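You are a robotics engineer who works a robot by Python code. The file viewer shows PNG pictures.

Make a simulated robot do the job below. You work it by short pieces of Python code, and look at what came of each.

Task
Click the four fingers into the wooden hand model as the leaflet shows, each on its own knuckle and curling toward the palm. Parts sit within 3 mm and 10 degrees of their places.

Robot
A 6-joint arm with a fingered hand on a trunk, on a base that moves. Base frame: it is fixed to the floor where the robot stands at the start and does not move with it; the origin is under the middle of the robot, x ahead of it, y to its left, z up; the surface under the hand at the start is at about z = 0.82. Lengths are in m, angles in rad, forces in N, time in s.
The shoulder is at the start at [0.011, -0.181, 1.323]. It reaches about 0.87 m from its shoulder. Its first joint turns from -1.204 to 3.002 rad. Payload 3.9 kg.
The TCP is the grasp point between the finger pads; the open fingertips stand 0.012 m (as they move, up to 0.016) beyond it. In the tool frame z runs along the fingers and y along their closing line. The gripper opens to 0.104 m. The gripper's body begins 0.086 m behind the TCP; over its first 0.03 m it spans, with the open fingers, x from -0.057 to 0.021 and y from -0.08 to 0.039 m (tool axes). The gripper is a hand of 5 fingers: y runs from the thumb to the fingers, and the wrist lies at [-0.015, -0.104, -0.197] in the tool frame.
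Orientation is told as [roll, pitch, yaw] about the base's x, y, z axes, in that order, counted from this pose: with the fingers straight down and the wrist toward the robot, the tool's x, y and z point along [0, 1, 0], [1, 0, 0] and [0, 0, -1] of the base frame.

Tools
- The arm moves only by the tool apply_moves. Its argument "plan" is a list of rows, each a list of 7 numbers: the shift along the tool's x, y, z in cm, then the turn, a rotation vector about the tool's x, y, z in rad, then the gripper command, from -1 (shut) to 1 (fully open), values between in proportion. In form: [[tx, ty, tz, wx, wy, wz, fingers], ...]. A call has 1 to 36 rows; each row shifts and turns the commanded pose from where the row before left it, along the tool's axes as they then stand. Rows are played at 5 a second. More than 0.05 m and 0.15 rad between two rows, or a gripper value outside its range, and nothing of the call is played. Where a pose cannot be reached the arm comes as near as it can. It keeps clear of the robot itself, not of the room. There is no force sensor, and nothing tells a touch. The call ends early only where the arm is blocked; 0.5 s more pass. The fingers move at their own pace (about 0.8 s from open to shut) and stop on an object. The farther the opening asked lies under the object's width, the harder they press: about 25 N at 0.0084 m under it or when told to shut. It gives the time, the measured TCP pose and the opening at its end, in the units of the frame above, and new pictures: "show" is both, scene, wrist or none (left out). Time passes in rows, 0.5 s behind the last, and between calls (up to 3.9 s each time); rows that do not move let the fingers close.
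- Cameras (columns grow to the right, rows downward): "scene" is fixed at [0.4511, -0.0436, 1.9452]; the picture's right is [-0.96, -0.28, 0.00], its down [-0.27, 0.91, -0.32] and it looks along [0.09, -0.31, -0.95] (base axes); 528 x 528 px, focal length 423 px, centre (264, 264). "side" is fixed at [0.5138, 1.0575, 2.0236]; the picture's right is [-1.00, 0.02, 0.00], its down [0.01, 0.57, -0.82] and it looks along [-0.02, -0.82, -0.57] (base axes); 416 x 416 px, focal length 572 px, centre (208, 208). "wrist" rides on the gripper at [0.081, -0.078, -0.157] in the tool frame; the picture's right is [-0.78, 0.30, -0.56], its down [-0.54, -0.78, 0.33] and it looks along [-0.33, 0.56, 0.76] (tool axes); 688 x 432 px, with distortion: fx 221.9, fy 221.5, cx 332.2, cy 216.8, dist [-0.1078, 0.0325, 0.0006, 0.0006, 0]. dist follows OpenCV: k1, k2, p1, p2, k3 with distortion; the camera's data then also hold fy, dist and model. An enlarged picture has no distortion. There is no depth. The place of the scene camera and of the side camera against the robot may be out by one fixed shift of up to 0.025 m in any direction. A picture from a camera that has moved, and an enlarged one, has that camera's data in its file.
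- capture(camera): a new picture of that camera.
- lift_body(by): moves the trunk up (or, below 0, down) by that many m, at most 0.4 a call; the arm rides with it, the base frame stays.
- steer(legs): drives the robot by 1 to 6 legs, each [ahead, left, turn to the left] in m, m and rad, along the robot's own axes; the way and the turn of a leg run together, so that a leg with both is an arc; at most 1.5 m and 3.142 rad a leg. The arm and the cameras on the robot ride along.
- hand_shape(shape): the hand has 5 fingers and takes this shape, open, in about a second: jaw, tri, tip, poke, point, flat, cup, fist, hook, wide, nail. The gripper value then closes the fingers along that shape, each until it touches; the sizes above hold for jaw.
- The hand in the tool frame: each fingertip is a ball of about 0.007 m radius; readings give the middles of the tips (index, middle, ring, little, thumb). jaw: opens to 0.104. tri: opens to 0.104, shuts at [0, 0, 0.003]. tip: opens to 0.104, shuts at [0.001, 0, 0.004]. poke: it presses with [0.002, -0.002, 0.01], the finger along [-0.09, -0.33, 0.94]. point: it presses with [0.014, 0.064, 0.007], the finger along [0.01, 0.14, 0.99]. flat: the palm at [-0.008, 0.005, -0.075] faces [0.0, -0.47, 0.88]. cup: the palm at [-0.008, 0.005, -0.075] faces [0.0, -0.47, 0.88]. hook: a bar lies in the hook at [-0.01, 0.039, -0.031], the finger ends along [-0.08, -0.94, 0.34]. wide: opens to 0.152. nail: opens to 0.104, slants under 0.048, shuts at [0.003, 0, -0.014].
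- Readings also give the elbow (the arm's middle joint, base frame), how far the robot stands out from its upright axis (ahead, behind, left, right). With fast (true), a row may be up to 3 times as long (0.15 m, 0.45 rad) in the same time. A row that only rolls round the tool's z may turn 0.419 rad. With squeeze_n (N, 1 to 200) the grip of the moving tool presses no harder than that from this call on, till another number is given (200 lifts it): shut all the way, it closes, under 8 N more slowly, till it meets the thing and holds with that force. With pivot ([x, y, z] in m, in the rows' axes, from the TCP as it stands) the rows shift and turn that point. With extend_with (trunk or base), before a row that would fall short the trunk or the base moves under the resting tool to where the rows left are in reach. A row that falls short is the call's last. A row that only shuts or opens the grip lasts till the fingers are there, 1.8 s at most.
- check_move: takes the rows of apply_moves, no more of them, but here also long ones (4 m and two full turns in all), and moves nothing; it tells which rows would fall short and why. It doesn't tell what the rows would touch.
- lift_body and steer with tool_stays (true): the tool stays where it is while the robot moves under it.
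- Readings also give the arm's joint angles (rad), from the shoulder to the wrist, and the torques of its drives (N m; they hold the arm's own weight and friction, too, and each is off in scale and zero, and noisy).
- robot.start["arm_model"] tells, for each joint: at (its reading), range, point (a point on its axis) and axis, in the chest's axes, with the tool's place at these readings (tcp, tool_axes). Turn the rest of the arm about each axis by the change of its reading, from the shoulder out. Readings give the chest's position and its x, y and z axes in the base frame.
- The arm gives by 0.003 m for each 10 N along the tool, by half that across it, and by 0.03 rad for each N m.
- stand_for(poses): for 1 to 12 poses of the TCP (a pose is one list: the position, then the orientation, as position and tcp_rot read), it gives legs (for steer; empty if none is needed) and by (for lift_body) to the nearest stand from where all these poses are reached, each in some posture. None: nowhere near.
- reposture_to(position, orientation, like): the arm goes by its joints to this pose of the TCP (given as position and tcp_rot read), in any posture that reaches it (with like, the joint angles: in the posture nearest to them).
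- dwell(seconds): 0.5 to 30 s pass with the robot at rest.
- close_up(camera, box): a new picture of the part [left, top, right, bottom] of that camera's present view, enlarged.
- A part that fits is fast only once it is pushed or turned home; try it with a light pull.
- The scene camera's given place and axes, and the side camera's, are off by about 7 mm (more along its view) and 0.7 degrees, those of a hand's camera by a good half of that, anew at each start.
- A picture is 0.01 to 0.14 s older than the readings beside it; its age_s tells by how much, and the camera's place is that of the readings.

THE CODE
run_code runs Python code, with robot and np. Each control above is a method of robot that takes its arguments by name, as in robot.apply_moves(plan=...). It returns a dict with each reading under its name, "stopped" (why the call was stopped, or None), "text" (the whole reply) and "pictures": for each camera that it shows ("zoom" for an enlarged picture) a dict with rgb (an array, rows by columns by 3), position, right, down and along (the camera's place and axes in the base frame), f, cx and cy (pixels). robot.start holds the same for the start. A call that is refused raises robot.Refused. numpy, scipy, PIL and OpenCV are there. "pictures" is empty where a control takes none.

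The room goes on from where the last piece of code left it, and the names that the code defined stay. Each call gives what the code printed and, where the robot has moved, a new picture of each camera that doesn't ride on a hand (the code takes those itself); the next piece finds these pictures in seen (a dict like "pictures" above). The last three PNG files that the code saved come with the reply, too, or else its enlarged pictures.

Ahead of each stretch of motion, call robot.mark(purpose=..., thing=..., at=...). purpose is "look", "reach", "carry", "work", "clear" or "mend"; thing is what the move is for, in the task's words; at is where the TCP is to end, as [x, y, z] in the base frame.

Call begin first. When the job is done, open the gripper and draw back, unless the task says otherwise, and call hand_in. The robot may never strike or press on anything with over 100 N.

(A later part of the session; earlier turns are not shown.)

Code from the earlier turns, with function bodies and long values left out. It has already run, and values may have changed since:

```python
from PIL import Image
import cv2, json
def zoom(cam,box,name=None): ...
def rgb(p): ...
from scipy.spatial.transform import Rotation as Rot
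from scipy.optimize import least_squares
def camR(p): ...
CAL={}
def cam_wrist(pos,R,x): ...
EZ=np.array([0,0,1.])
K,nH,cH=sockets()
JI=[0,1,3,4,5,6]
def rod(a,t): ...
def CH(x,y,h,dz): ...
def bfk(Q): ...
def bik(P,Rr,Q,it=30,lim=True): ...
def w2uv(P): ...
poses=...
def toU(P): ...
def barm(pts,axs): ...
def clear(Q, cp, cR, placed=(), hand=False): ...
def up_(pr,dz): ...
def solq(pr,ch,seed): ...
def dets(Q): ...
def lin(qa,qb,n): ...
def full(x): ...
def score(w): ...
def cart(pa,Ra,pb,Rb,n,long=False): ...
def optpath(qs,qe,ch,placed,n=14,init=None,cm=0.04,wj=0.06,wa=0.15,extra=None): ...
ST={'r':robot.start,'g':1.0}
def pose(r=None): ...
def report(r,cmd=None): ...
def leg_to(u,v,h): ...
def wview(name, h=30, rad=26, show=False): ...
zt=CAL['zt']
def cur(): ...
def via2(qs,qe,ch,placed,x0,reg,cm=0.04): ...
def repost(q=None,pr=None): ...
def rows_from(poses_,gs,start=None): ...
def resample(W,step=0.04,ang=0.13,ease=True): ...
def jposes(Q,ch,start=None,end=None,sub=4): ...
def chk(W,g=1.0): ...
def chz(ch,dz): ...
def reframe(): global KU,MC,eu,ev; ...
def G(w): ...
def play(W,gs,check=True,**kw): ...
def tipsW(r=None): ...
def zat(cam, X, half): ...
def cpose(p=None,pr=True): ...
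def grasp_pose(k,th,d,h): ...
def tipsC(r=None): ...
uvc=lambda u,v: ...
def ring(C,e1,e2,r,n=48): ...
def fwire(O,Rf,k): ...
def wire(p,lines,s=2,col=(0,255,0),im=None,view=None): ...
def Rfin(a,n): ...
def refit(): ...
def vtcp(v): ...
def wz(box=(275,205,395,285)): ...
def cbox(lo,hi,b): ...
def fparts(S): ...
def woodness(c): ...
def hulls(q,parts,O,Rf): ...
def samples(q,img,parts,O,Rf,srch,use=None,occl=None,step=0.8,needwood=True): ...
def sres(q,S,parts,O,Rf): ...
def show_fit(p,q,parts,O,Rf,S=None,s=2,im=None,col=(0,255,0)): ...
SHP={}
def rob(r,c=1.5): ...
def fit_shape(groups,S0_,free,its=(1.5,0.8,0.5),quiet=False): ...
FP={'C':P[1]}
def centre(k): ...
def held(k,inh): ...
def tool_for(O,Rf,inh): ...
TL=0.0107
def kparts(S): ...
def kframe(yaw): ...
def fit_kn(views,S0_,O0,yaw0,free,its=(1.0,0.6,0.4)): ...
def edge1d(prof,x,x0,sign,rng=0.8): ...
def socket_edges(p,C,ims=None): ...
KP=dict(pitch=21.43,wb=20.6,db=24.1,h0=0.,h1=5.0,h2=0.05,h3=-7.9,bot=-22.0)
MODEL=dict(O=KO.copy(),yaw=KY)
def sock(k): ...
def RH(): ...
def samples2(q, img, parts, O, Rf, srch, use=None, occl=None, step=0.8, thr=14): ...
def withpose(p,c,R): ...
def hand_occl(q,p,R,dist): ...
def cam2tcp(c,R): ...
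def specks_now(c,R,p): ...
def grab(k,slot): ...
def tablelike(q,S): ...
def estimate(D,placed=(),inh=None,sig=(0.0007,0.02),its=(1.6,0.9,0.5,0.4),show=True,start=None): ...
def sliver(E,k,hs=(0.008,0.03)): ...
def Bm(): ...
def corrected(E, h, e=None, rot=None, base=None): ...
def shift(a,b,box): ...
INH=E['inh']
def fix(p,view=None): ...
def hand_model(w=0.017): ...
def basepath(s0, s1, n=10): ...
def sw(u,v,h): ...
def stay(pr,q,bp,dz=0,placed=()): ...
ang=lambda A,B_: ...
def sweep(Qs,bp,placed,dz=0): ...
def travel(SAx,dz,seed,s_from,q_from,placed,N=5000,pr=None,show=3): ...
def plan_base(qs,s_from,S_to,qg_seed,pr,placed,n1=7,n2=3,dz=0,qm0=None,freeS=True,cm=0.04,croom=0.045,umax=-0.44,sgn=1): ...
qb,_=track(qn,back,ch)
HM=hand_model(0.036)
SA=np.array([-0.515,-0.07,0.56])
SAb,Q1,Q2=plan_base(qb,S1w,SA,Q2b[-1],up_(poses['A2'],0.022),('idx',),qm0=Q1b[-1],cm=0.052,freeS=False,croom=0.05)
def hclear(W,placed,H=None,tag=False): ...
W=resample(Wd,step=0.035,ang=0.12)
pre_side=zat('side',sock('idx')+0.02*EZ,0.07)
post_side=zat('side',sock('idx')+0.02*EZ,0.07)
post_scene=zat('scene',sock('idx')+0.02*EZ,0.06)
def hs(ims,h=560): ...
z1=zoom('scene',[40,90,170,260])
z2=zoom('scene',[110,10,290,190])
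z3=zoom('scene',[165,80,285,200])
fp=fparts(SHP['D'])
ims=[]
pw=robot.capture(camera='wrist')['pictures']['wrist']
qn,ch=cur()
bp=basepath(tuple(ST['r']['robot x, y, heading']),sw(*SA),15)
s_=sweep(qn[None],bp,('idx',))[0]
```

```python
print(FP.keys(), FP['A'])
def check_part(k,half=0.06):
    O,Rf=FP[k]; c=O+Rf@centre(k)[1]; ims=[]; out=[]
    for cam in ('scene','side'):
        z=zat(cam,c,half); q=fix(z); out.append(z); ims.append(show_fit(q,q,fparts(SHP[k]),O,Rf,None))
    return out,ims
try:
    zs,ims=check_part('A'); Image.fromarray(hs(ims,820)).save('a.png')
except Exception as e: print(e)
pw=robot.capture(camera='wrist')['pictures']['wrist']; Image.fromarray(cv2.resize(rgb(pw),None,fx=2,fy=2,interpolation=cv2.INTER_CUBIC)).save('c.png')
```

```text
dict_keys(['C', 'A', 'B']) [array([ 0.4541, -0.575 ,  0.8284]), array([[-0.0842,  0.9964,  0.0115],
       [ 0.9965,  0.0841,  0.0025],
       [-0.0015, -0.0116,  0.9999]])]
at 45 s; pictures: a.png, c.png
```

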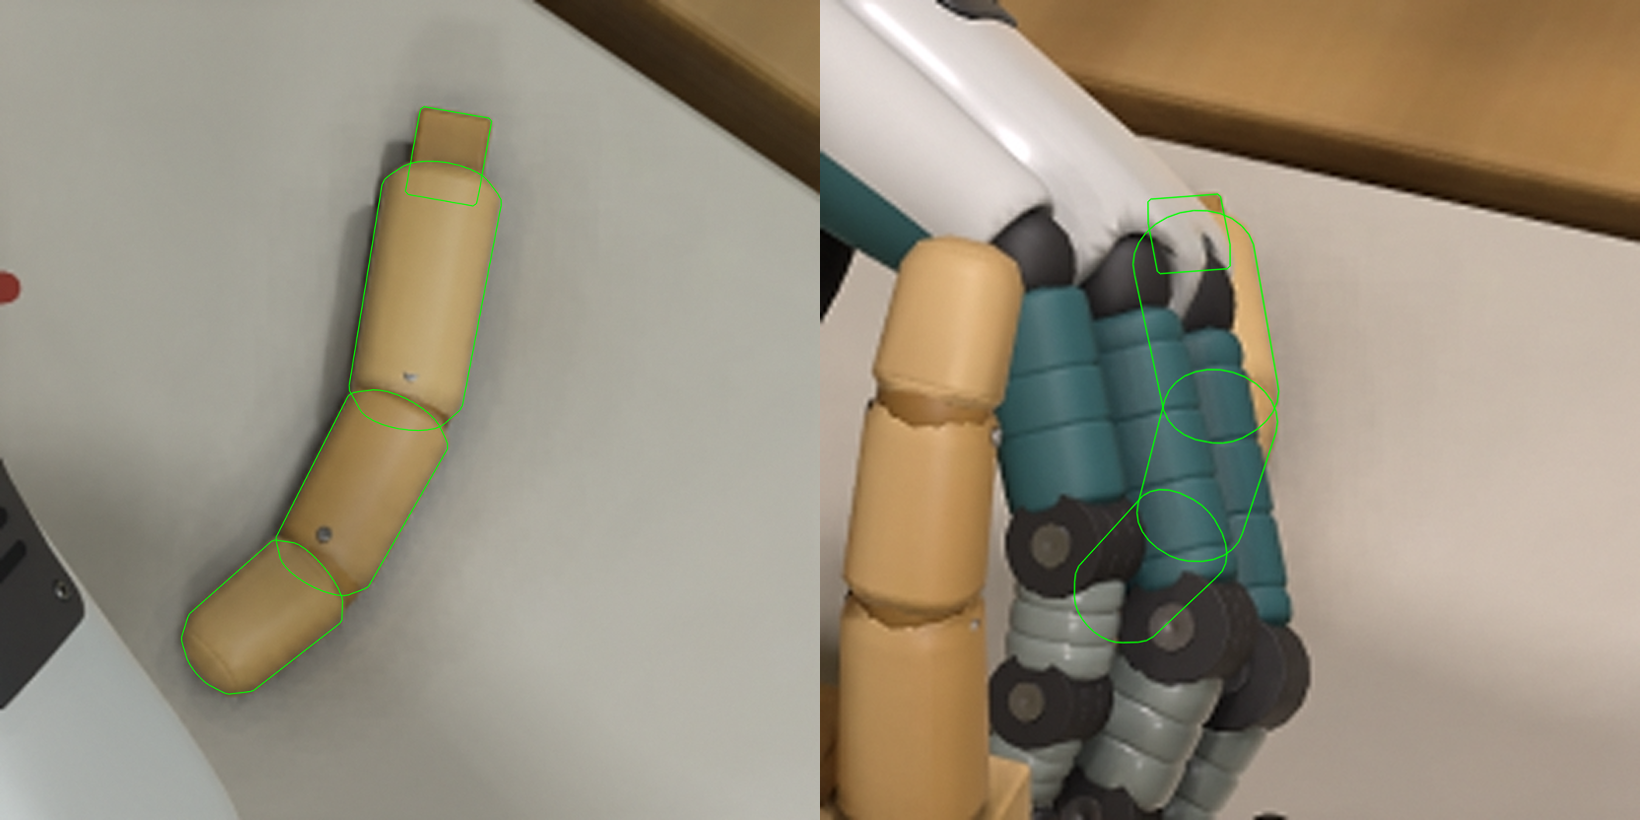

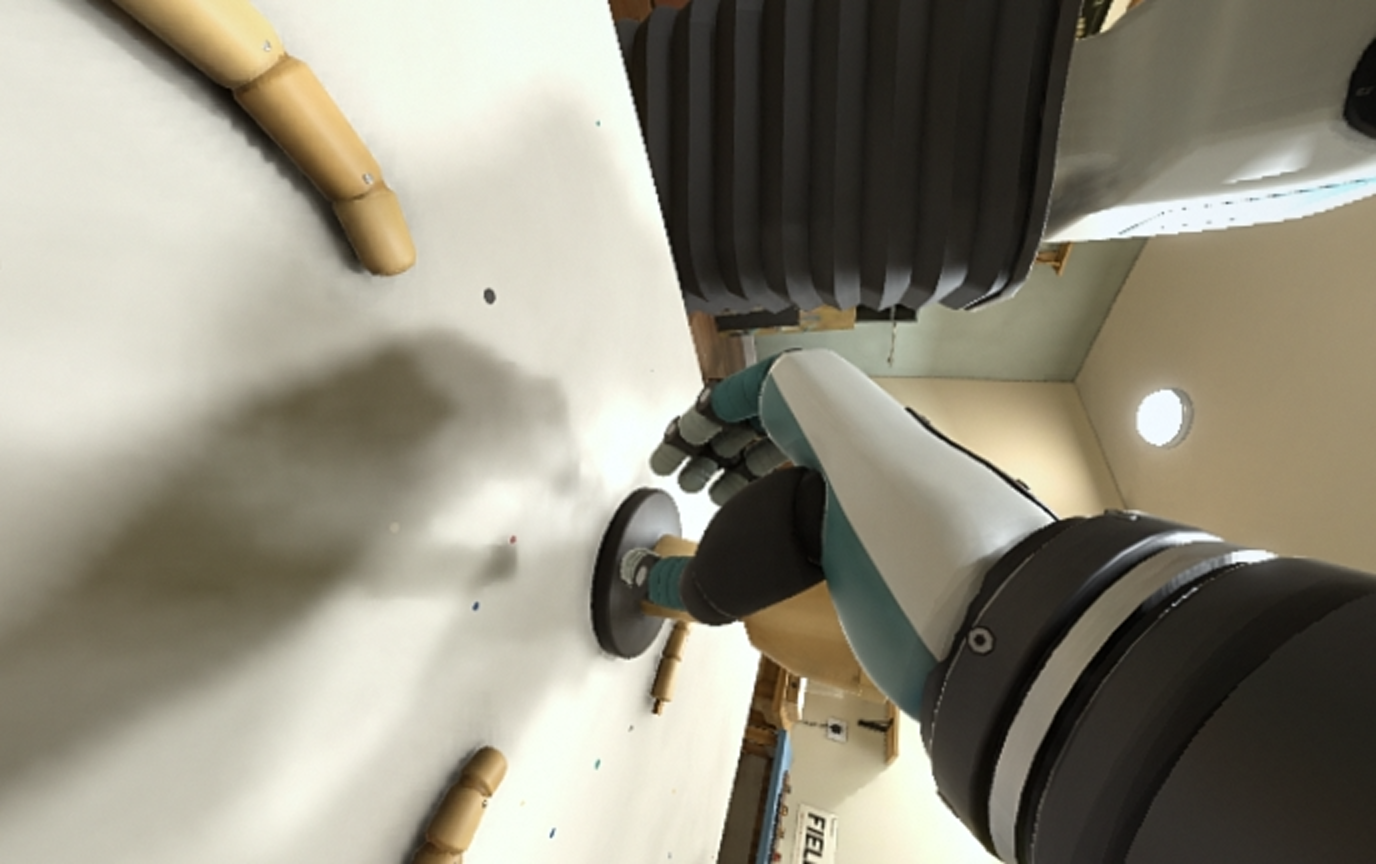

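```python
def campose(show=True):
    p=robot.capture(camera='wrist')['pictures']['wrist']; c,R=cam_wrist(p['position'],camR(p),CAL['x']); sp=specks_now(c,R,p)
    def res(x):
        c2=c+1e-3*x[:3]; R2=Rot.from_rotvec(0.005*x[3:]).as_matrix()@R; r=[]
        for X,xy,s in sp: v=(X-c2)@R2; r.append(rob((v[:2]/v[2]-xy)/s,2))
        return np.concatenate(r+[x[:3]*1e-3/0.0012,x[3:]*0.005/0.002])
    s=least_squares(res,np.zeros(6)); c2=c+1e-3*s.x[:3]; R2=Rot.from_rotvec(0.005*s.x[3:]).as_matrix()@R; t,Rt_=cam2tcp(c2,R2); t0,R0=cam2tcp(c,R)
    if show: print('specks',len(sp),'rms',np.sqrt((s.fun**2).mean()).round(2),'dcam',s.x[:3].round(2),(s.x[3:]*5).round(1),'tcp-cmd mm',((t-ST['cmd'][0])*1e3).round(2),'mrad',(Rot.from_matrix(Rt_@ST['cmd'][1].T).as_rotvec()*1e3).round(1),'raw tcp-cmd',((t0-ST['cmd'][0])*1e3).round(2))
    return dict(c=c2,R=R2,t=t,Rt=Rt_,raw=p)
CP=campose()
def partclear(W,k,H=None):
    H=HM if H is None else H; O,Rf=FP[k]; S=held(k,(O,Rf)); out=[]
    for p,R in W:
        P=p+H[:,:3]@R.T; d=np.linalg.norm(P[:,None]-S[None,:,:3],axis=2)-H[:,3:4]-S[None,:,3]; out.append((d.min(),(P[:,2]-H[:,3]).min()-zt))
    return np.array(out)
qn,ch=cur(); gA=grasp_pose('A',5,0.018,0.012)
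qg,s=solq(up_(gA,0.024),ch,Q2[-1]); print(qg[JI],s)
Qp=Q2.copy(); Qp+=np.outer(np.linspace(1,0,len(Qp)),qn-Q2[0])+np.outer(np.linspace(0,1,len(Qp)),qg-Q2[-1])
Wd=jposes(Qp,ch,start=ST['cmd'],end=up_(gA,0.024))
n=len(Wd); Wd=[(p+EZ*0.008*np.sin(np.pi*i/(n-1)),R) for i,(p,R) in enumerate(Wd)]+[up_(gA,0.005)]
W=resample(Wd,step=0.035,ang=0.12)
print(np.column_stack([w2uv(np.array([w[0] for w in W])),partclear(W,'A'),[d for d,i in hclear(W,('idx',))]]).round(4))
def qtrack(W,q=None,ch=None,placed=()):
    if q is None: q,ch=cur()
    out=[]
    for w in W:
        Q,e,sv=bik(((w[0]-ch[0])@ch[1])[None],(ch[1].T@w[1])[None],q[None],25); q=Q[0]; out.append(q)
    Q=np.array(out); n=len(Q); a,b,c=clear(Q,np.tile(ch[0],(n,1)),np.tile(ch[1],(n,1,1)),placed,False); d,sv=dets(Q)
    return np.column_stack([Q[:,JI],a,b,c,sv*np.sign(d)])
print(qtrack(W,placed=('idx',)).round(3)); print(chk(W,G(0.034)))
```

```text
specks 8 rms 0.46 dcam [ 0.51 -1.56  0.07] [ 0.8  0.6 -0.8] tcp-cmd mm [ 0.75  0.68 -0.35] mrad [3.1 1.7 1.4] raw tcp-cmd [ 0.14  2.15 -0.59]
[-0.2801  1.1783  1.0196 -1.8836  1.7644 -0.0456] 0.24276038096895114
[[ 0.0253 -0.131   0.8791  0.1015  0.0455  0.0579]
 [ 0.0292 -0.1594  0.8771  0.0761  0.0436  0.0714]
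 [ 0.0307 -0.1852  0.874   0.0524  0.0409  0.0917]
 [ 0.0316 -0.2092  0.8707  0.034   0.038   0.1149]
 [ 0.033  -0.2319  0.8676  0.0243  0.0353  0.1374]
 [ 0.035  -0.2539  0.8646  0.0196  0.0329  0.1498]
 [ 0.0376 -0.2759  0.8613  0.0171  0.0303  0.1588]
 [ 0.0404 -0.299   0.8571  0.0176  0.0259  0.1693]
 [ 0.041  -0.3049  0.8446  0.0108  0.0133  0.1722]
 [ 0.041  -0.3049  0.8368  0.0076  0.0056  0.1722]]
[[-0.131  1.039  0.922 -1.312  1.732 -0.085  0.16   0.04   0.135  0.056]
 [-0.153  1.078  0.921 -1.375  1.749 -0.082  0.163  0.032  0.139  0.054]
 [-0.178  1.108  0.931 -1.443  1.759 -0.076  0.165  0.028  0.14   0.052]
 [-0.204  1.133  0.948 -1.513  1.763 -0.068  0.167  0.022  0.148  0.052]
 [-0.231  1.156  0.971 -1.586  1.76  -0.059  0.168  0.025  0.156  0.051]
 [-0.256  1.173  0.995 -1.663  1.756 -0.051  0.169  0.022  0.162  0.051]
 [-0.274  1.183  1.014 -1.751  1.754 -0.045  0.17   0.02   0.166  0.051]
 [-0.281  1.181  1.02  -1.856  1.761 -0.045  0.17   0.022  0.162  0.053]
 [-0.241  1.141  0.987 -1.938  1.768 -0.065  0.167  0.026  0.163  0.057]
 [-0.215  1.117  0.963 -1.974  1.768 -0.08   0.166  0.03   0.155  0.059]]
every row is in reach
fingertips at the last pose, as now bent (base frame): [[0.429, -0.566, 0.833], [0.427, -0.549, 0.831], [0.425, -0.532, 0.834], [0.423, -0.517, 0.844], [0.478, -0.555, 0.833]]
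at 45 s; pictures: scene, side, 504_zoom.png, 505_zoom.png, 506_zoom.png
```

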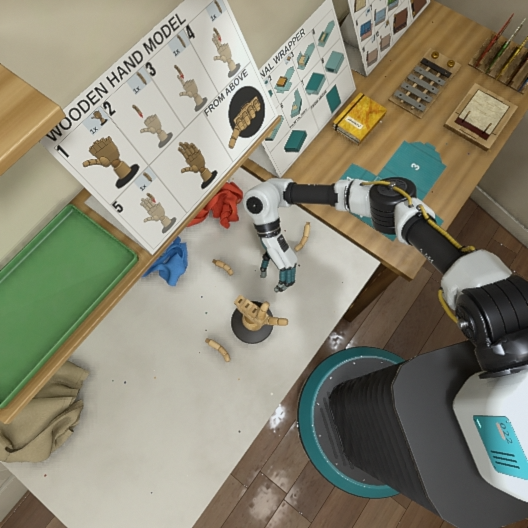

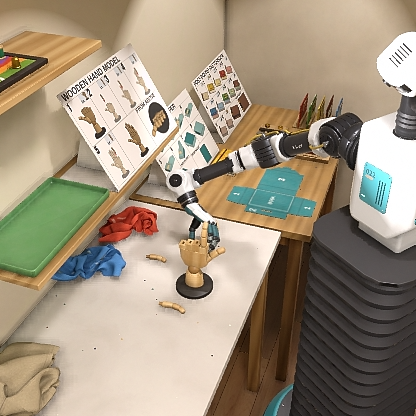

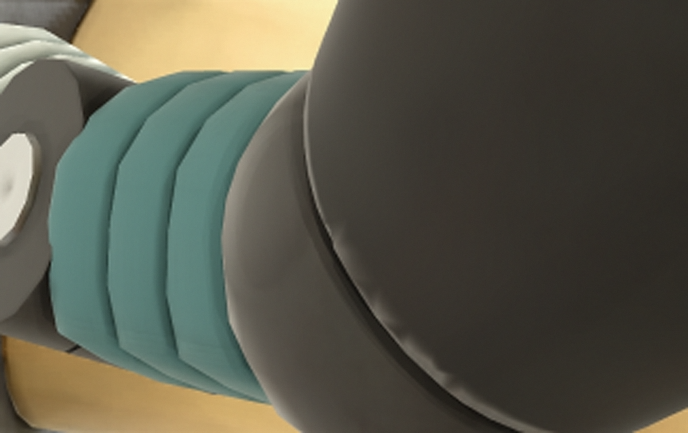

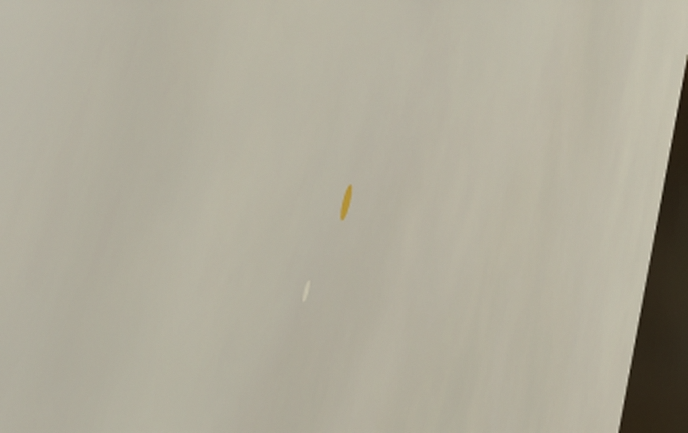

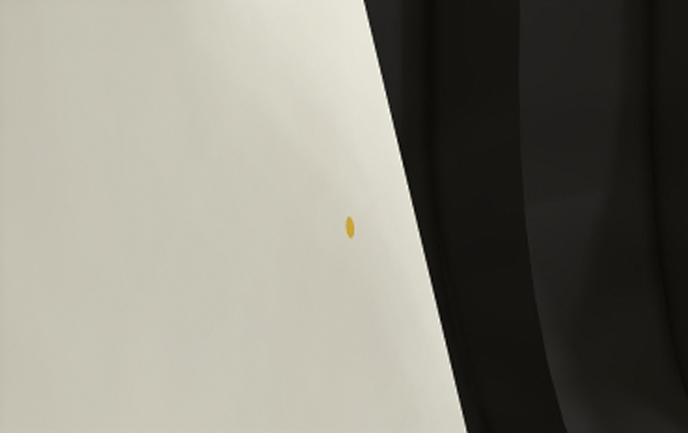

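```python
Wd=jposes(Qp,ch,start=ST['cmd'],end=up_(gA,0.021)); n=len(Wd)
Wd=[(p+EZ*0.004*np.sin(np.pi*i/(n-1)),R) for i,(p,R) in enumerate(Wd)]+[up_(gA,0.0055)]
W=resample(Wd,step=0.033,ang=0.12)
T=qtrack(W,placed=('idx',)); pc=partclear(W,'A')
Q=np.zeros((len(T),7)); Q[:,JI]=T[:,:6]; t,R,pts,axs=bfk(Q); S,r_=barm(pts,axs); U=toU(ch[0]+S@ch[1].T)
print('max u',(U[...,0]+r_).max(1).round(3),'shelf',T[:,7].round(3),'part',pc[:,0].round(3))
if T[:,7].min()>0.02 and pc[:,0].min()>0.006 and (U[...,0]+r_).max()<0.215:
    r=play(W,G(0.036))
    CP=campose()
    zs,ims=check_part('A'); zw=zoom('wrist',[225,150,425,300]); qw=withpose(zw,CP['c'],CP['R'])
    Image.fromarray(hs(ims,820)).save('a.png'); Image.fromarray(show_fit(qw,qw,fparts(SHP['A']),*FP['A'],None)).save('b.png'); print(r['fingertips'])
```

```text
max u [0.186 0.191 0.195 0.196 0.197 0.196 0.195 0.194 0.193 0.192] shelf [0.042 0.036 0.033 0.027 0.023 0.026 0.024 0.025 0.026 0.029] part [0.102 0.076 0.051 0.031 0.02  0.015 0.013 0.015 0.011 0.008]
t 47.4 stopped None pos [ 0.4526 -0.5569  0.8368] uv [ 0.0416 -0.3048  0.8368] w 0.034 q [-0.236  1.131  0.99  -1.95   1.765 -0.058]
  err mm [ 0.58 -0.13 -0.52] mrad [ 2.3 -0.8  0.3]
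specks 2 rms 0.17 dcam [ 0.4  -0.28  0.19] [ 0.2 -0.2  0.2] tcp-cmd mm [ 1.51  0.56 -0.73] mrad [ 3.  -1.  -1.6] raw tcp-cmd [ 1.09  0.83 -0.92]
[[0.006, 0.0252, 0.0038], [-0.0107, 0.0252, 0.0035], [-0.0284, 0.0253, -0.0004], [-0.0418, 0.0267, -0.0114], [0.0001, -0.0248, 0.0029]]
at 47 s; pictures: scene, side, a.png, b.png
```

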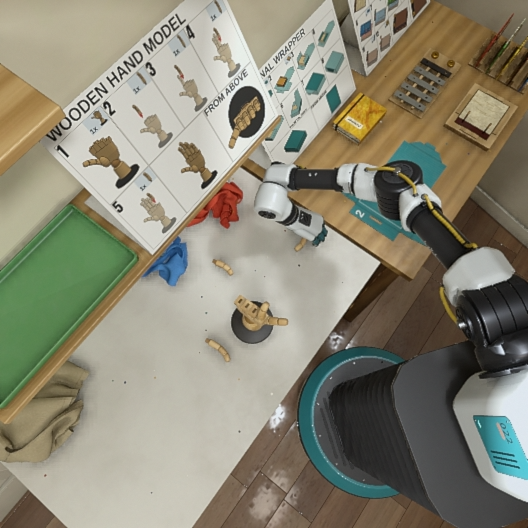

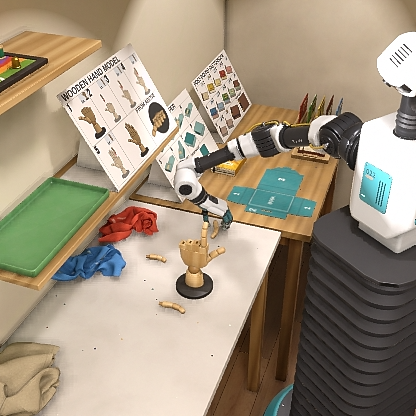

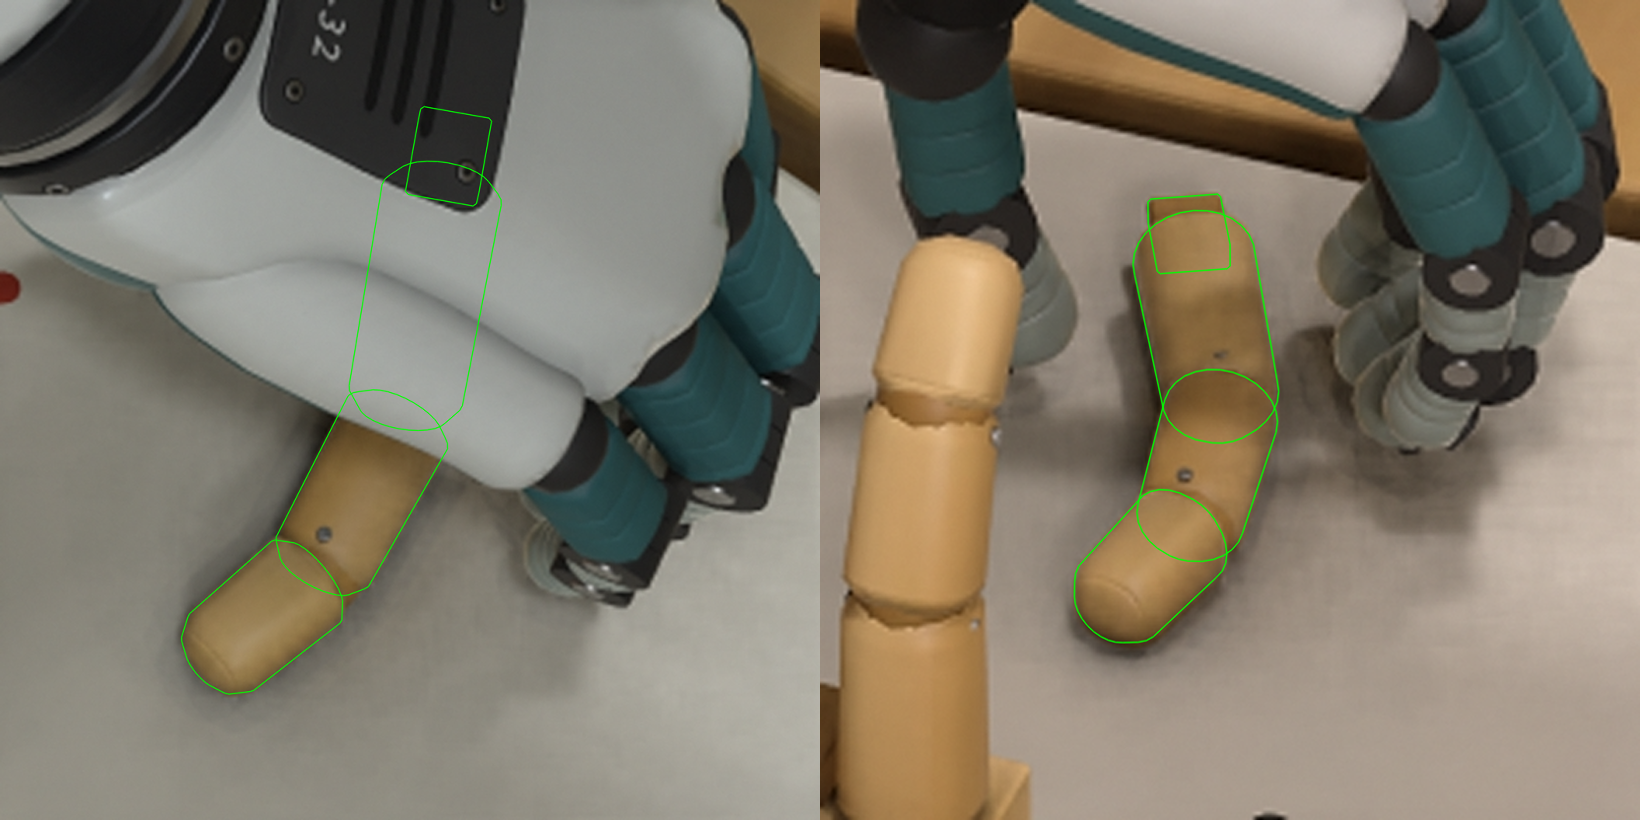

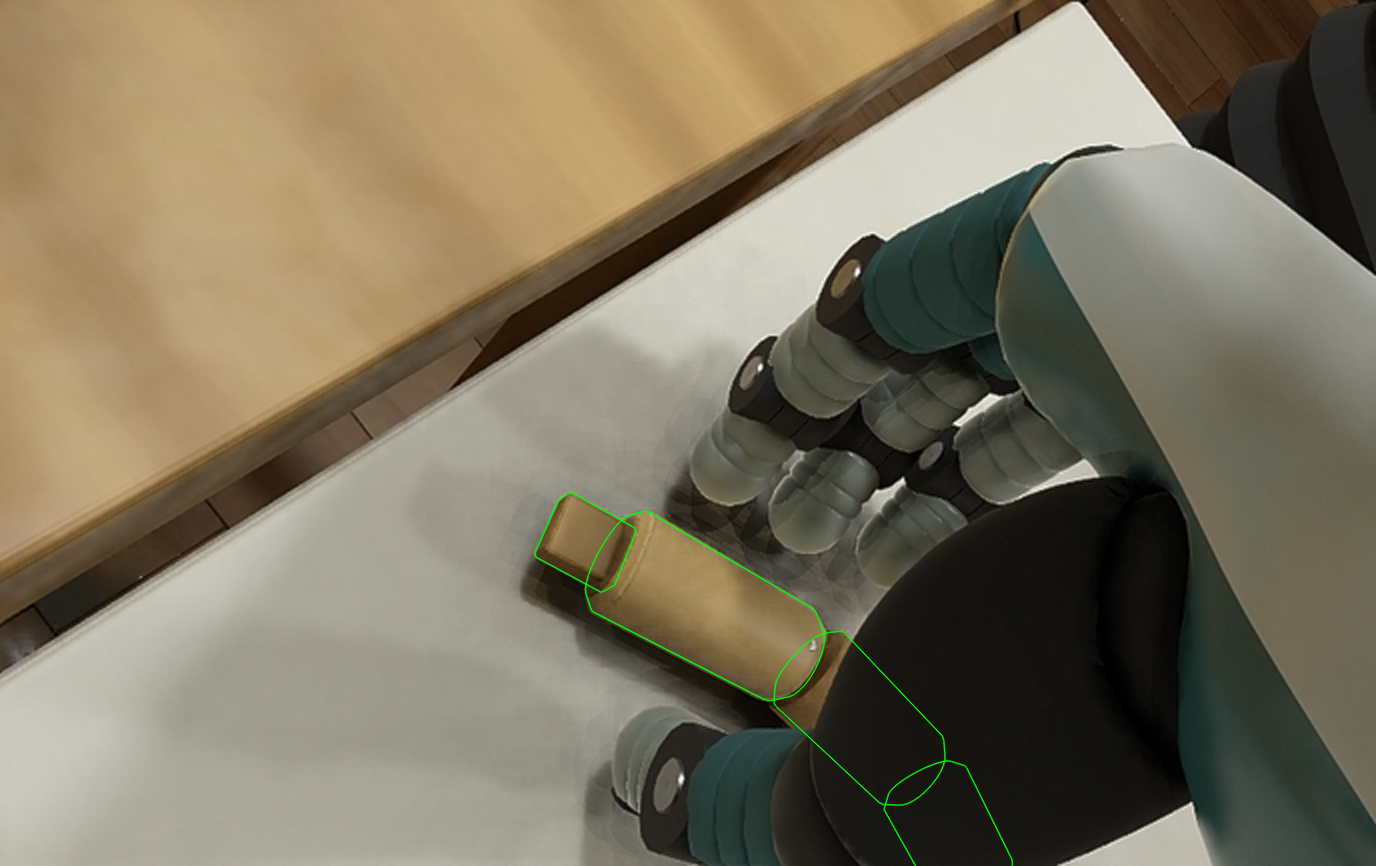

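```python
g1=(gA[0]-np.array([0.0011,0.0003,-0.0004]),gA[1])
r=play([g1,g1,g1,g1],[G(0.032),G(0.024),G(0.018),G(0.009)],squeeze_n=10)
print(r['fingertips'],r['joint torques'])
CP=campose()
zs,ims=check_part('A'); zw=zoom('wrist',[255,185,375,280]); qw=withpose(zw,CP['c'],CP['R'])
Image.fromarray(hs(ims,820)).save('a.png'); Image.fromarray(show_fit(qw,qw,fparts(SHP['A']),*FP['A'],None)).save('b.png')
print('in hand if unmoved',((FP['A'][0]-CP['t'])@CP['Rt']*1e3).round(2))
```

```text
t 49.2 stopped None pos [ 0.4512 -0.5578  0.8325] uv [ 0.0407 -0.3061  0.8325] w 0.0186 q [-0.23   1.119  0.976 -1.962  1.761 -0.07 ]
  err mm [ 0.28 -0.73  0.28] mrad [ 6.2  1.5 -0.7]
[[0.0059, 0.0159, 0.0027], [-0.0114, 0.0154, 0.0029], [-0.0285, 0.0121, -0.0005], [-0.0427, 0.015, -0.0118], [0.0013, -0.0123, 0.001]] [4.74, 15.02, 0.74, 1.25, 0.57, 0.0, -0.03]
specks 2 rms 0.38 dcam [ 0.02 -0.89  0.71] [-0.1 -0.7  1.1] tcp-cmd mm [-0.12  0.07 -0.01] mrad [ 4.9  1.2 -1.7] raw tcp-cmd [-0.19  1.07 -0.66]
in hand if unmoved [17.79 -1.77  5.24]
at 49 s; pictures: scene, side, a.png, b.png
```

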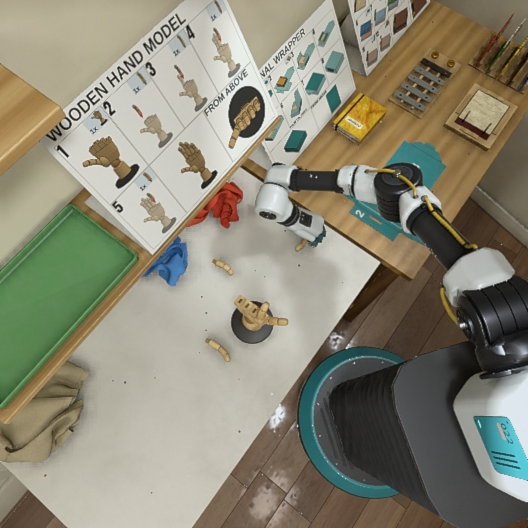

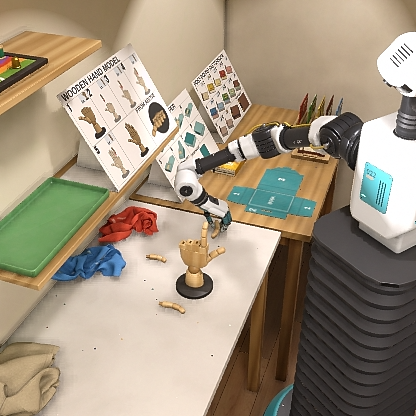

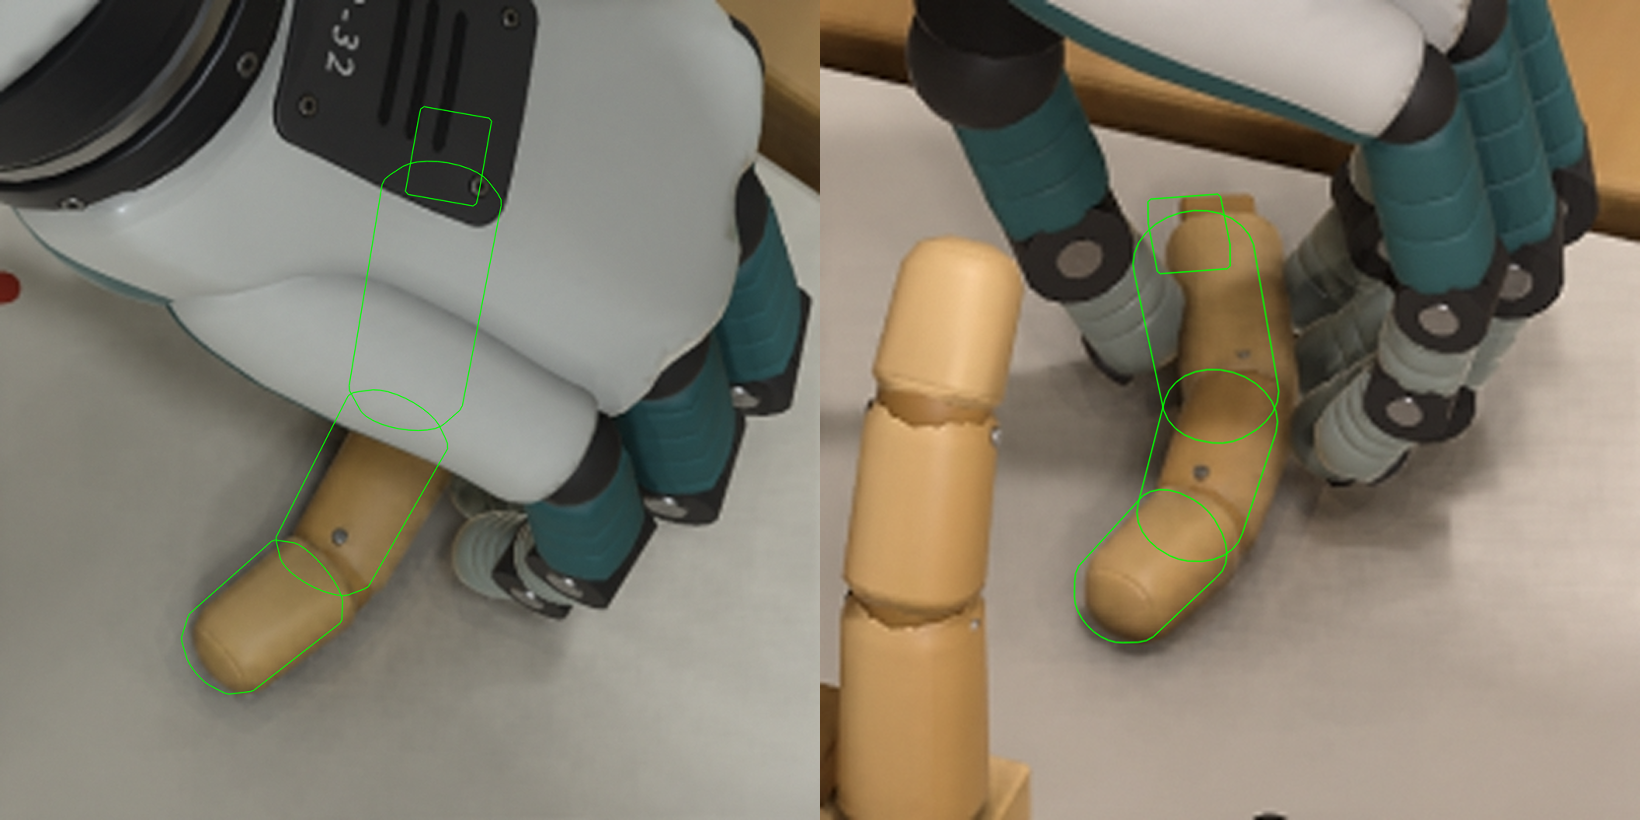

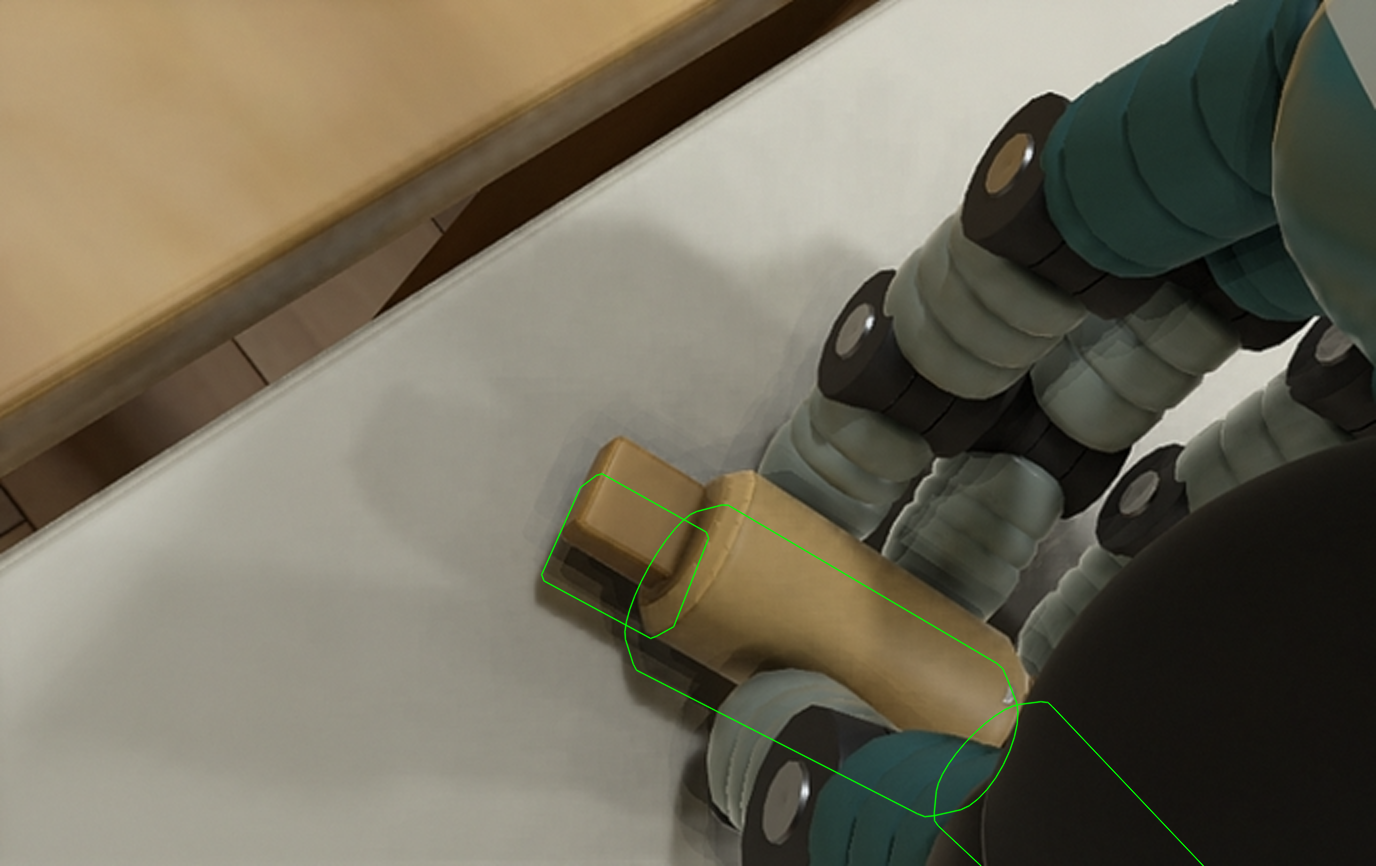

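```python
print('INH old',INH)
INH_D=INH
def inhand(k,O0,R0,CP,zw,zs,flat=False,show=True):
    qw=withpose(zw,CP['c'],CP['R']); qw['occl']=hand_occl(qw,CP['t'],CP['Rt'],(O0-CP['c'])@qw['along']); qw['use']=(0,1)
    vs=[qw]
    for z in zs:
        q=fix(z); q=dict(q); q['fixed']=True; q['occl']=hand_occl(q,CP['t'],CP['Rt'],(O0-q['position'])@q['along']); vs.append(q)
    S,P,SM=fit_shape([dict(O=O0,R=R0,views=vs,flat=flat)],SHP[k],[],its=(2.0,1.2,0.7,0.5))
    O,Rf=P[0]; inh=((O-CP['t'])@CP['Rt'],CP['Rt'].T@Rf); print('O',O.round(4),'in hand',(inh[0]*1e3).round(2)); print(inh[1].round(3))
    if show:
        Image.fromarray(show_fit(qw,qw,fparts(SHP[k]),O,Rf,SM[0][0])).save('b.png')
        Image.fromarray(hs([show_fit(q,q,fparts(SHP[k]),O,Rf,sm) for q,sm in zip(vs[1:],SM[0][1:])],820)).save('a.png')
    return inh,(O,Rf)
O0=FP['A'][0]+CP['Rt'][:,1]*0.004; R0=rod(EZ,-0.04)@FP['A'][1]
inhA,PA=inhand('A',O0,R0,CP,zw,zs)
```

```text
INH old (array([0.0141, 0.0006, 0.0041]), array([[-0.9995,  0.028 ,  0.0175],
       [-0.0279, -0.9996,  0.0073],
       [-0.0177, -0.0068, -0.9998]]))
n [[74, 103, 57]] mad 0.079 sd [0.06 0.05 0.08] [ 3.6 20.9  1.1] {}
O [ 0.4497 -0.5751  0.8284] in hand [17.58  2.61  5.27]
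[[-0.995  0.032  0.094]
 [-0.035 -0.999 -0.032]
 [-0.093  0.035 -0.995]]
at 49 s; pictures: b.png, a.png
```

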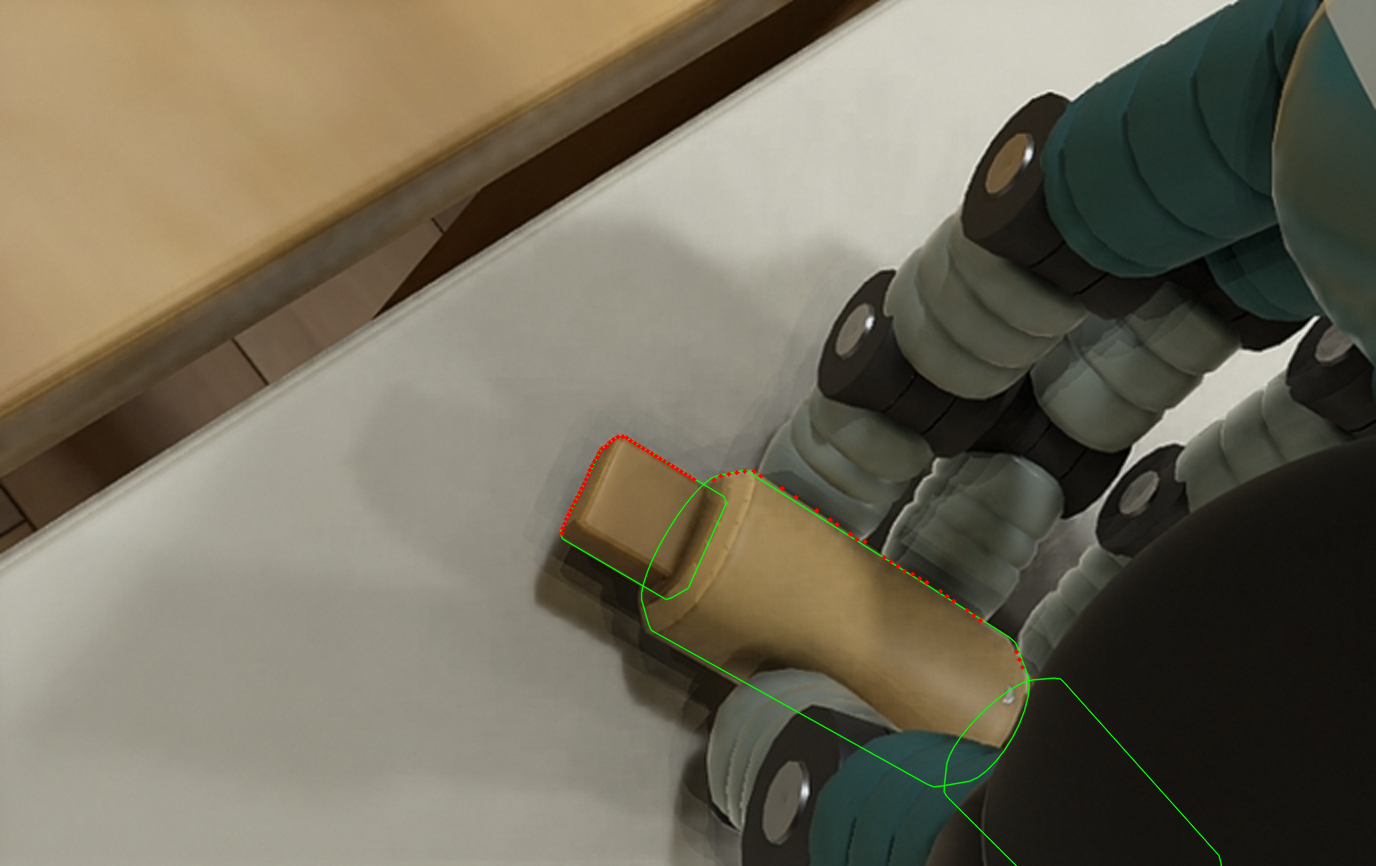

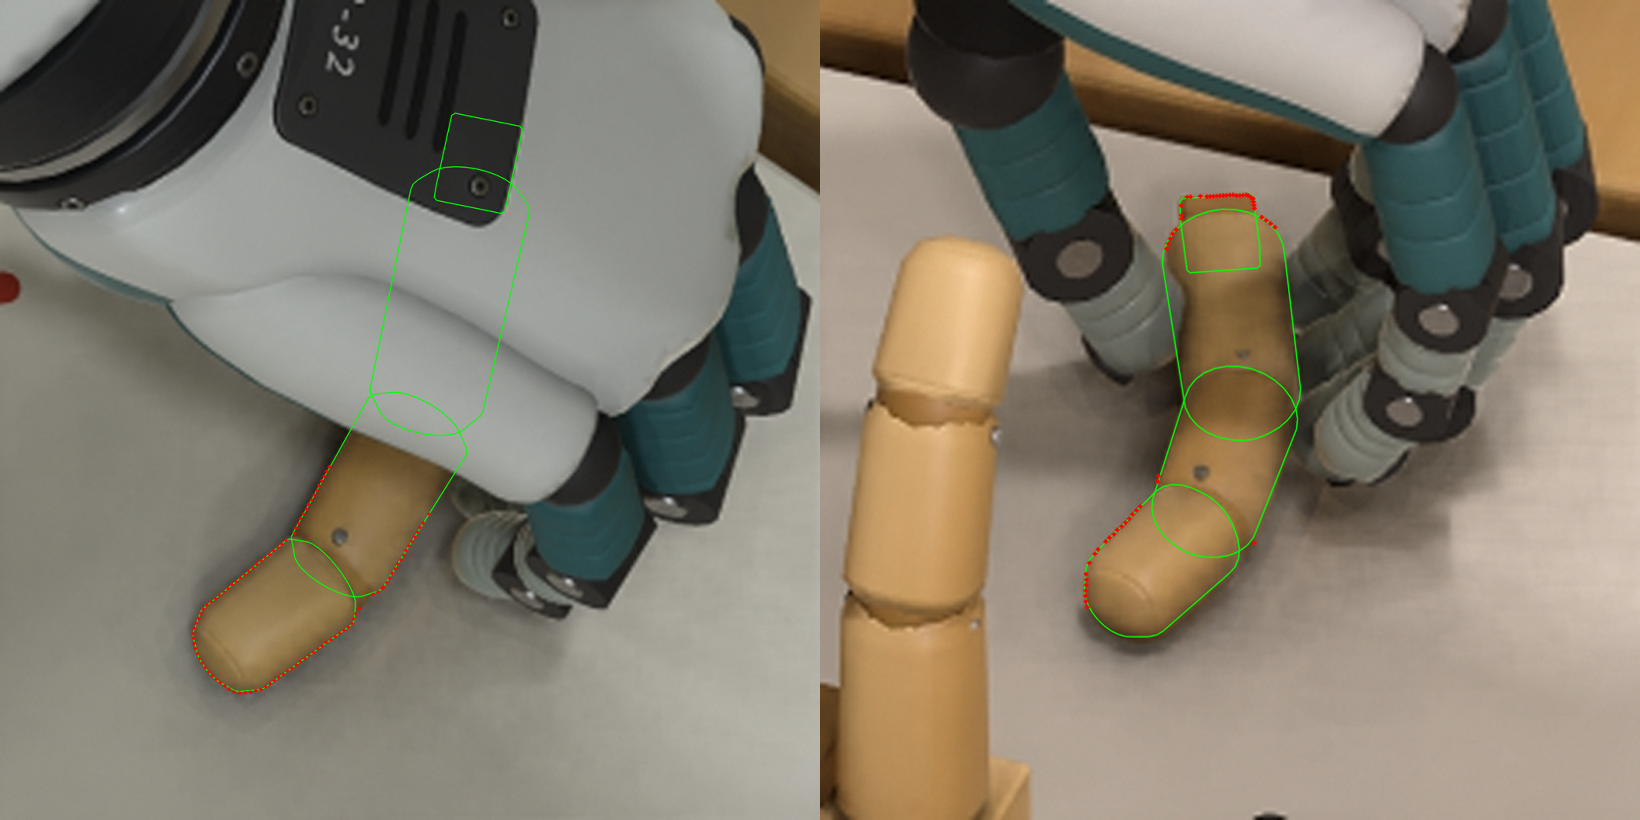

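```python
INH=inhA
def insp(slot,h,dc=0,dn=0,inh=None):
    # tool pose with the tenon's end h over the socket
    return tool_for(sock(slot)+EZ*(h+TL)+cH*dc+nH*dn,RH(),inh or INH)
def thread_table(k,slot,placed,hs_,dcs,dn=0,inh=None):
    Hh=hand_model(0.0165); Hp=held(k,inh or INH); out=[]
    for h in hs_:
        row=[]
        for dc in dcs:
            w=insp(slot,h,dc,dn,inh); row.append(hclear([w],placed,Hh)[0][0]*1e3)
        out.append([h*1e3]+row+[hclear([insp(slot,h,0,dn,inh)],placed,Hp[3:])[0][0]*1e3])
    print('dc',np.array(dcs)*1e3); print(np.array(out).round(1))
print(TL)
thread_table('A','mid',('idx',),np.arange(0.07,-0.012,-0.005),[0,0.003,0.006,0.009,0.012,0.015,0.018])
```

```text
0.0107
dc [ 0.  3.  6.  9. 12. 15. 18.]
[[ 70.   24.3  24.9  25.6  26.5  25.6  24.1  22.8  19. ]
 [ 65.   19.4  20.   20.9  21.9  21.9  20.3  18.9  15.9]
 [ 60.   14.5  15.3  16.2  17.4  18.5  16.8  15.2  13.3]
 [ 55.    9.7  10.6  11.7  13.   14.6  13.7  12.   11.2]
 [ 50.    4.9   6.    7.4   9.   10.8  11.2   9.3   9.4]
 [ 45.    0.3   1.7   3.4   5.3   7.4   8.7   6.8   7.5]
 [ 40.   -4.   -2.2  -0.    2.3   4.7   5.7   3.6   6. ]
 [ 35.   -7.5  -5.1  -2.5   0.2   2.9   3.4   1.    5.5]
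 [ 30.   -8.9  -6.2  -3.3  -0.4   2.4   2.   -0.5   5.1]
 [ 25.   -7.3  -4.9  -2.3   0.4   3.2   0.7  -1.8   4.8]
 [ 20.   -4.4  -2.1   0.2   2.6   2.   -0.6  -3.    4.6]
 [ 15.   -1.4   0.9   3.2   3.2   0.6  -1.8  -4.3   4.1]
 [ 10.    0.5   3.2   3.7   1.4  -1.1  -3.4  -5.8   4. ]
 [  5.    1.9   4.6   3.1   0.7  -1.9  -4.5  -7.2   4. ]
 [ -0.    3.3   5.4   3.1   0.7  -1.9  -4.5  -7.2   4. ]
 [ -5.    4.6   5.4   3.1   0.7  -1.9  -4.5  -7.2  -0.1]
 [-10.    4.6   5.    3.1   0.7  -1.9  -4.5  -7.2  -5.1]]
at 49 s; pictures: none, as the robot has not moved
```

```python
def insq(slot,x,inh=None):
    # x=(h,dc,dn,yaw,tilt): tenon end offset, yaw about z and tilt about c through tenon end
    h,dc,dn,yaw,tl=x; tip=sock(slot)+EZ*h+cH*dc+nH*dn; Rf=rod(EZ,yaw)@rod(cH,tl)@RH()
    return tool_for(tip+Rf[:,0]*TL,Rf,inh or INH)
def thr_clear(k,slot,placed,x,inh=None,Hh=None):
    w=insq(slot,x,inh); Hh=hand_model(0.0165) if Hh is None else Hh; Hp=held(k,inh or INH)
    return hclear([w],placed,Hh)[0],hclear([w],placed,Hp[2:])[0]
Hh=hand_model(0.0165)
for h in np.arange(0.06,0.004,-0.005):
    best_=[]
    for dn in (0,-0.004,-0.008,-0.012,-0.016,-0.02):
        b=max((min(a[0] for a in thr_clear('A','mid',('idx',),(h,dc,dn,0,0),Hh=Hh)),dc) for dc in np.arange(0,0.021,0.001)); best_.append('%5.1f@%2d'%(b[0]*1e3,b[1]*1e3))
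    print('%3d'%(h*1e3+.5),*best_)
```

```text
60  13.3@ 0  15.4@ 2  17.4@ 6  20.1@10  23.4@14  24.8@14
 55  10.2@ 2  12.1@ 5  14.9@ 9  18.2@13  20.7@15  21.4@15
 50   7.1@ 6  10.0@ 9  13.3@13  16.2@15  17.4@15  17.9@15
 45   5.4@20   9.0@17  11.9@15  13.3@15  14.6@15  15.0@14
 40   5.1@15   7.6@14   9.2@15  11.0@15  12.3@15  12.7@14
 35   4.2@14   6.0@14   7.4@14   9.1@15  10.4@15  11.1@14
 30   3.3@13   4.8@14   6.8@14   8.0@14   9.2@14   9.6@14
 25   3.2@12   4.4@13   6.3@13   7.5@13   8.6@13   9.1@13
 20   3.4@10   4.8@11   6.1@11   7.8@12   8.8@12   9.0@11
 15   4.0@ 7   5.5@ 8   7.0@ 9   8.1@10   9.1@10   9.4@ 9
 10   4.4@ 5   6.2@ 5   7.7@ 6   8.9@ 7  10.0@ 7  10.0@ 7
  5   4.3@ 4   6.7@ 4   8.1@ 5   8.9@ 6   9.9@ 6  11.2@ 5
at 49 s; pictures: none, as the robot has not moved
```

```python
HM=np.vstack([hand_model(0.0165)[:-1],np.repeat(held('A',INH)[::2],3,0),hand_model(0.0165)[-1:]])
S1=np.array([-0.55,0.45,-0.42]); chS1=CH(*sw(*S1),0)
topA=insq('mid',(0.078,0.010,-0.010,0,0))
qt,s=solq(topA,chS1,qb); print(qt[JI],s); qi,s=solq(insp('mid',-0.0107),chS1,qt); print(qi[JI],s,dets(np.array([qt,qi])))
qn,ch=cur(); lift=up_(ST['cmd'],0.018); ql,s=solq(lift,ch,qn)
SAnow=np.r_[w2uv([*ST['r']['robot x, y, heading'][:2],0])[0,:2],ST['r']['robot x, y, heading'][2]]
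_,R1,R2=plan_base(qt,sw(*S1),SAnow,ql,lift,('idx',),qm0=Q1[-1],cm=0.05,freeS=False,croom=0.048)
```

```text
[ 0.2074  0.8721  1.1456 -0.7834  0.969   0.0016] 0.6016121300285932
[ 0.1841  0.7363  0.9937 -0.7821  1.0318 -0.2066] 0.6106802187750834 (array([0.0006, 0.0007]), array([0.0752, 0.0763]))
stand [-0.515 -0.072  0.558]
[[ 0.207  0.872  1.146 -0.783  0.969  0.002 -0.004 -0.012  1.102  0.144  0.122  0.025]
 [ 0.158  0.903  1.199 -0.835  1.069  0.06  -0.028  0.019  1.088  0.147  0.137  0.019]
 [ 0.003  1.041  1.261 -0.804  1.221  0.096 -0.091  0.03   1.062  0.16   0.183  0.049]
 [-0.028  1.073  1.23  -0.899  1.304  0.147 -0.119  0.021  1.029  0.162  0.18   0.057]
 [-0.045  1.092  1.187 -1.011  1.372  0.177 -0.146  0.005  0.996  0.164  0.148  0.057]
 [-0.064  1.107  1.152 -1.127  1.433  0.195 -0.175 -0.012  0.965  0.165  0.118  0.057]
 [-0.113  1.136  1.16  -1.232  1.494  0.166 -0.212 -0.021  0.939  0.167  0.101  0.073]
 [-0.163  1.154  1.176 -1.348  1.552  0.125 -0.252 -0.028  0.915  0.168  0.1    0.109]
 [-0.307  1.172  1.338 -1.53   1.58   0.098 -0.319 -0.008  0.877  0.169  0.11   0.185]
 [-0.307  1.172  1.338 -1.53   1.58   0.098 -0.278 -0.05   0.877  0.169  0.088  0.151]
 [-0.307  1.172  1.338 -1.53   1.58   0.098 -0.231 -0.085  0.877  0.169  0.057  0.118]
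 [-0.307  1.172  1.338 -1.53   1.58   0.098 -0.178 -0.111  0.877  0.169  0.039  0.085]
 [-0.307  1.172  1.338 -1.53   1.58   0.098 -0.123 -0.129  0.877  0.169  0.039  0.062]
 [-0.307  1.172  1.338 -1.53   1.58   0.098 -0.064 -0.137  0.877  0.169  0.039  0.054]
 [-0.307  1.172  1.338 -1.53   1.58   0.098 -0.006 -0.136  0.877  0.169  0.018  0.048]
 [-0.239  1.158  1.405 -1.683  1.69   0.21  -0.005 -0.139  0.888  0.168  0.012  0.051]
 [-0.242  1.138  1.164 -1.73   1.754  0.129  0.013 -0.212  0.861  0.167  0.027  0.085]
 [-0.26   1.164  1.078 -1.818  1.763  0.027  0.031 -0.262  0.857  0.169  0.024  0.136]
 [-0.27   1.168  0.994 -1.902  1.759 -0.068  0.04  -0.306  0.85   0.169  0.018  0.163]]
[0.075 0.074 0.058 0.055 0.055 0.054 0.053 0.053 0.054 0.058 0.059 0.056 0.054]
at 49 s; pictures: none, as the robot has not moved
```

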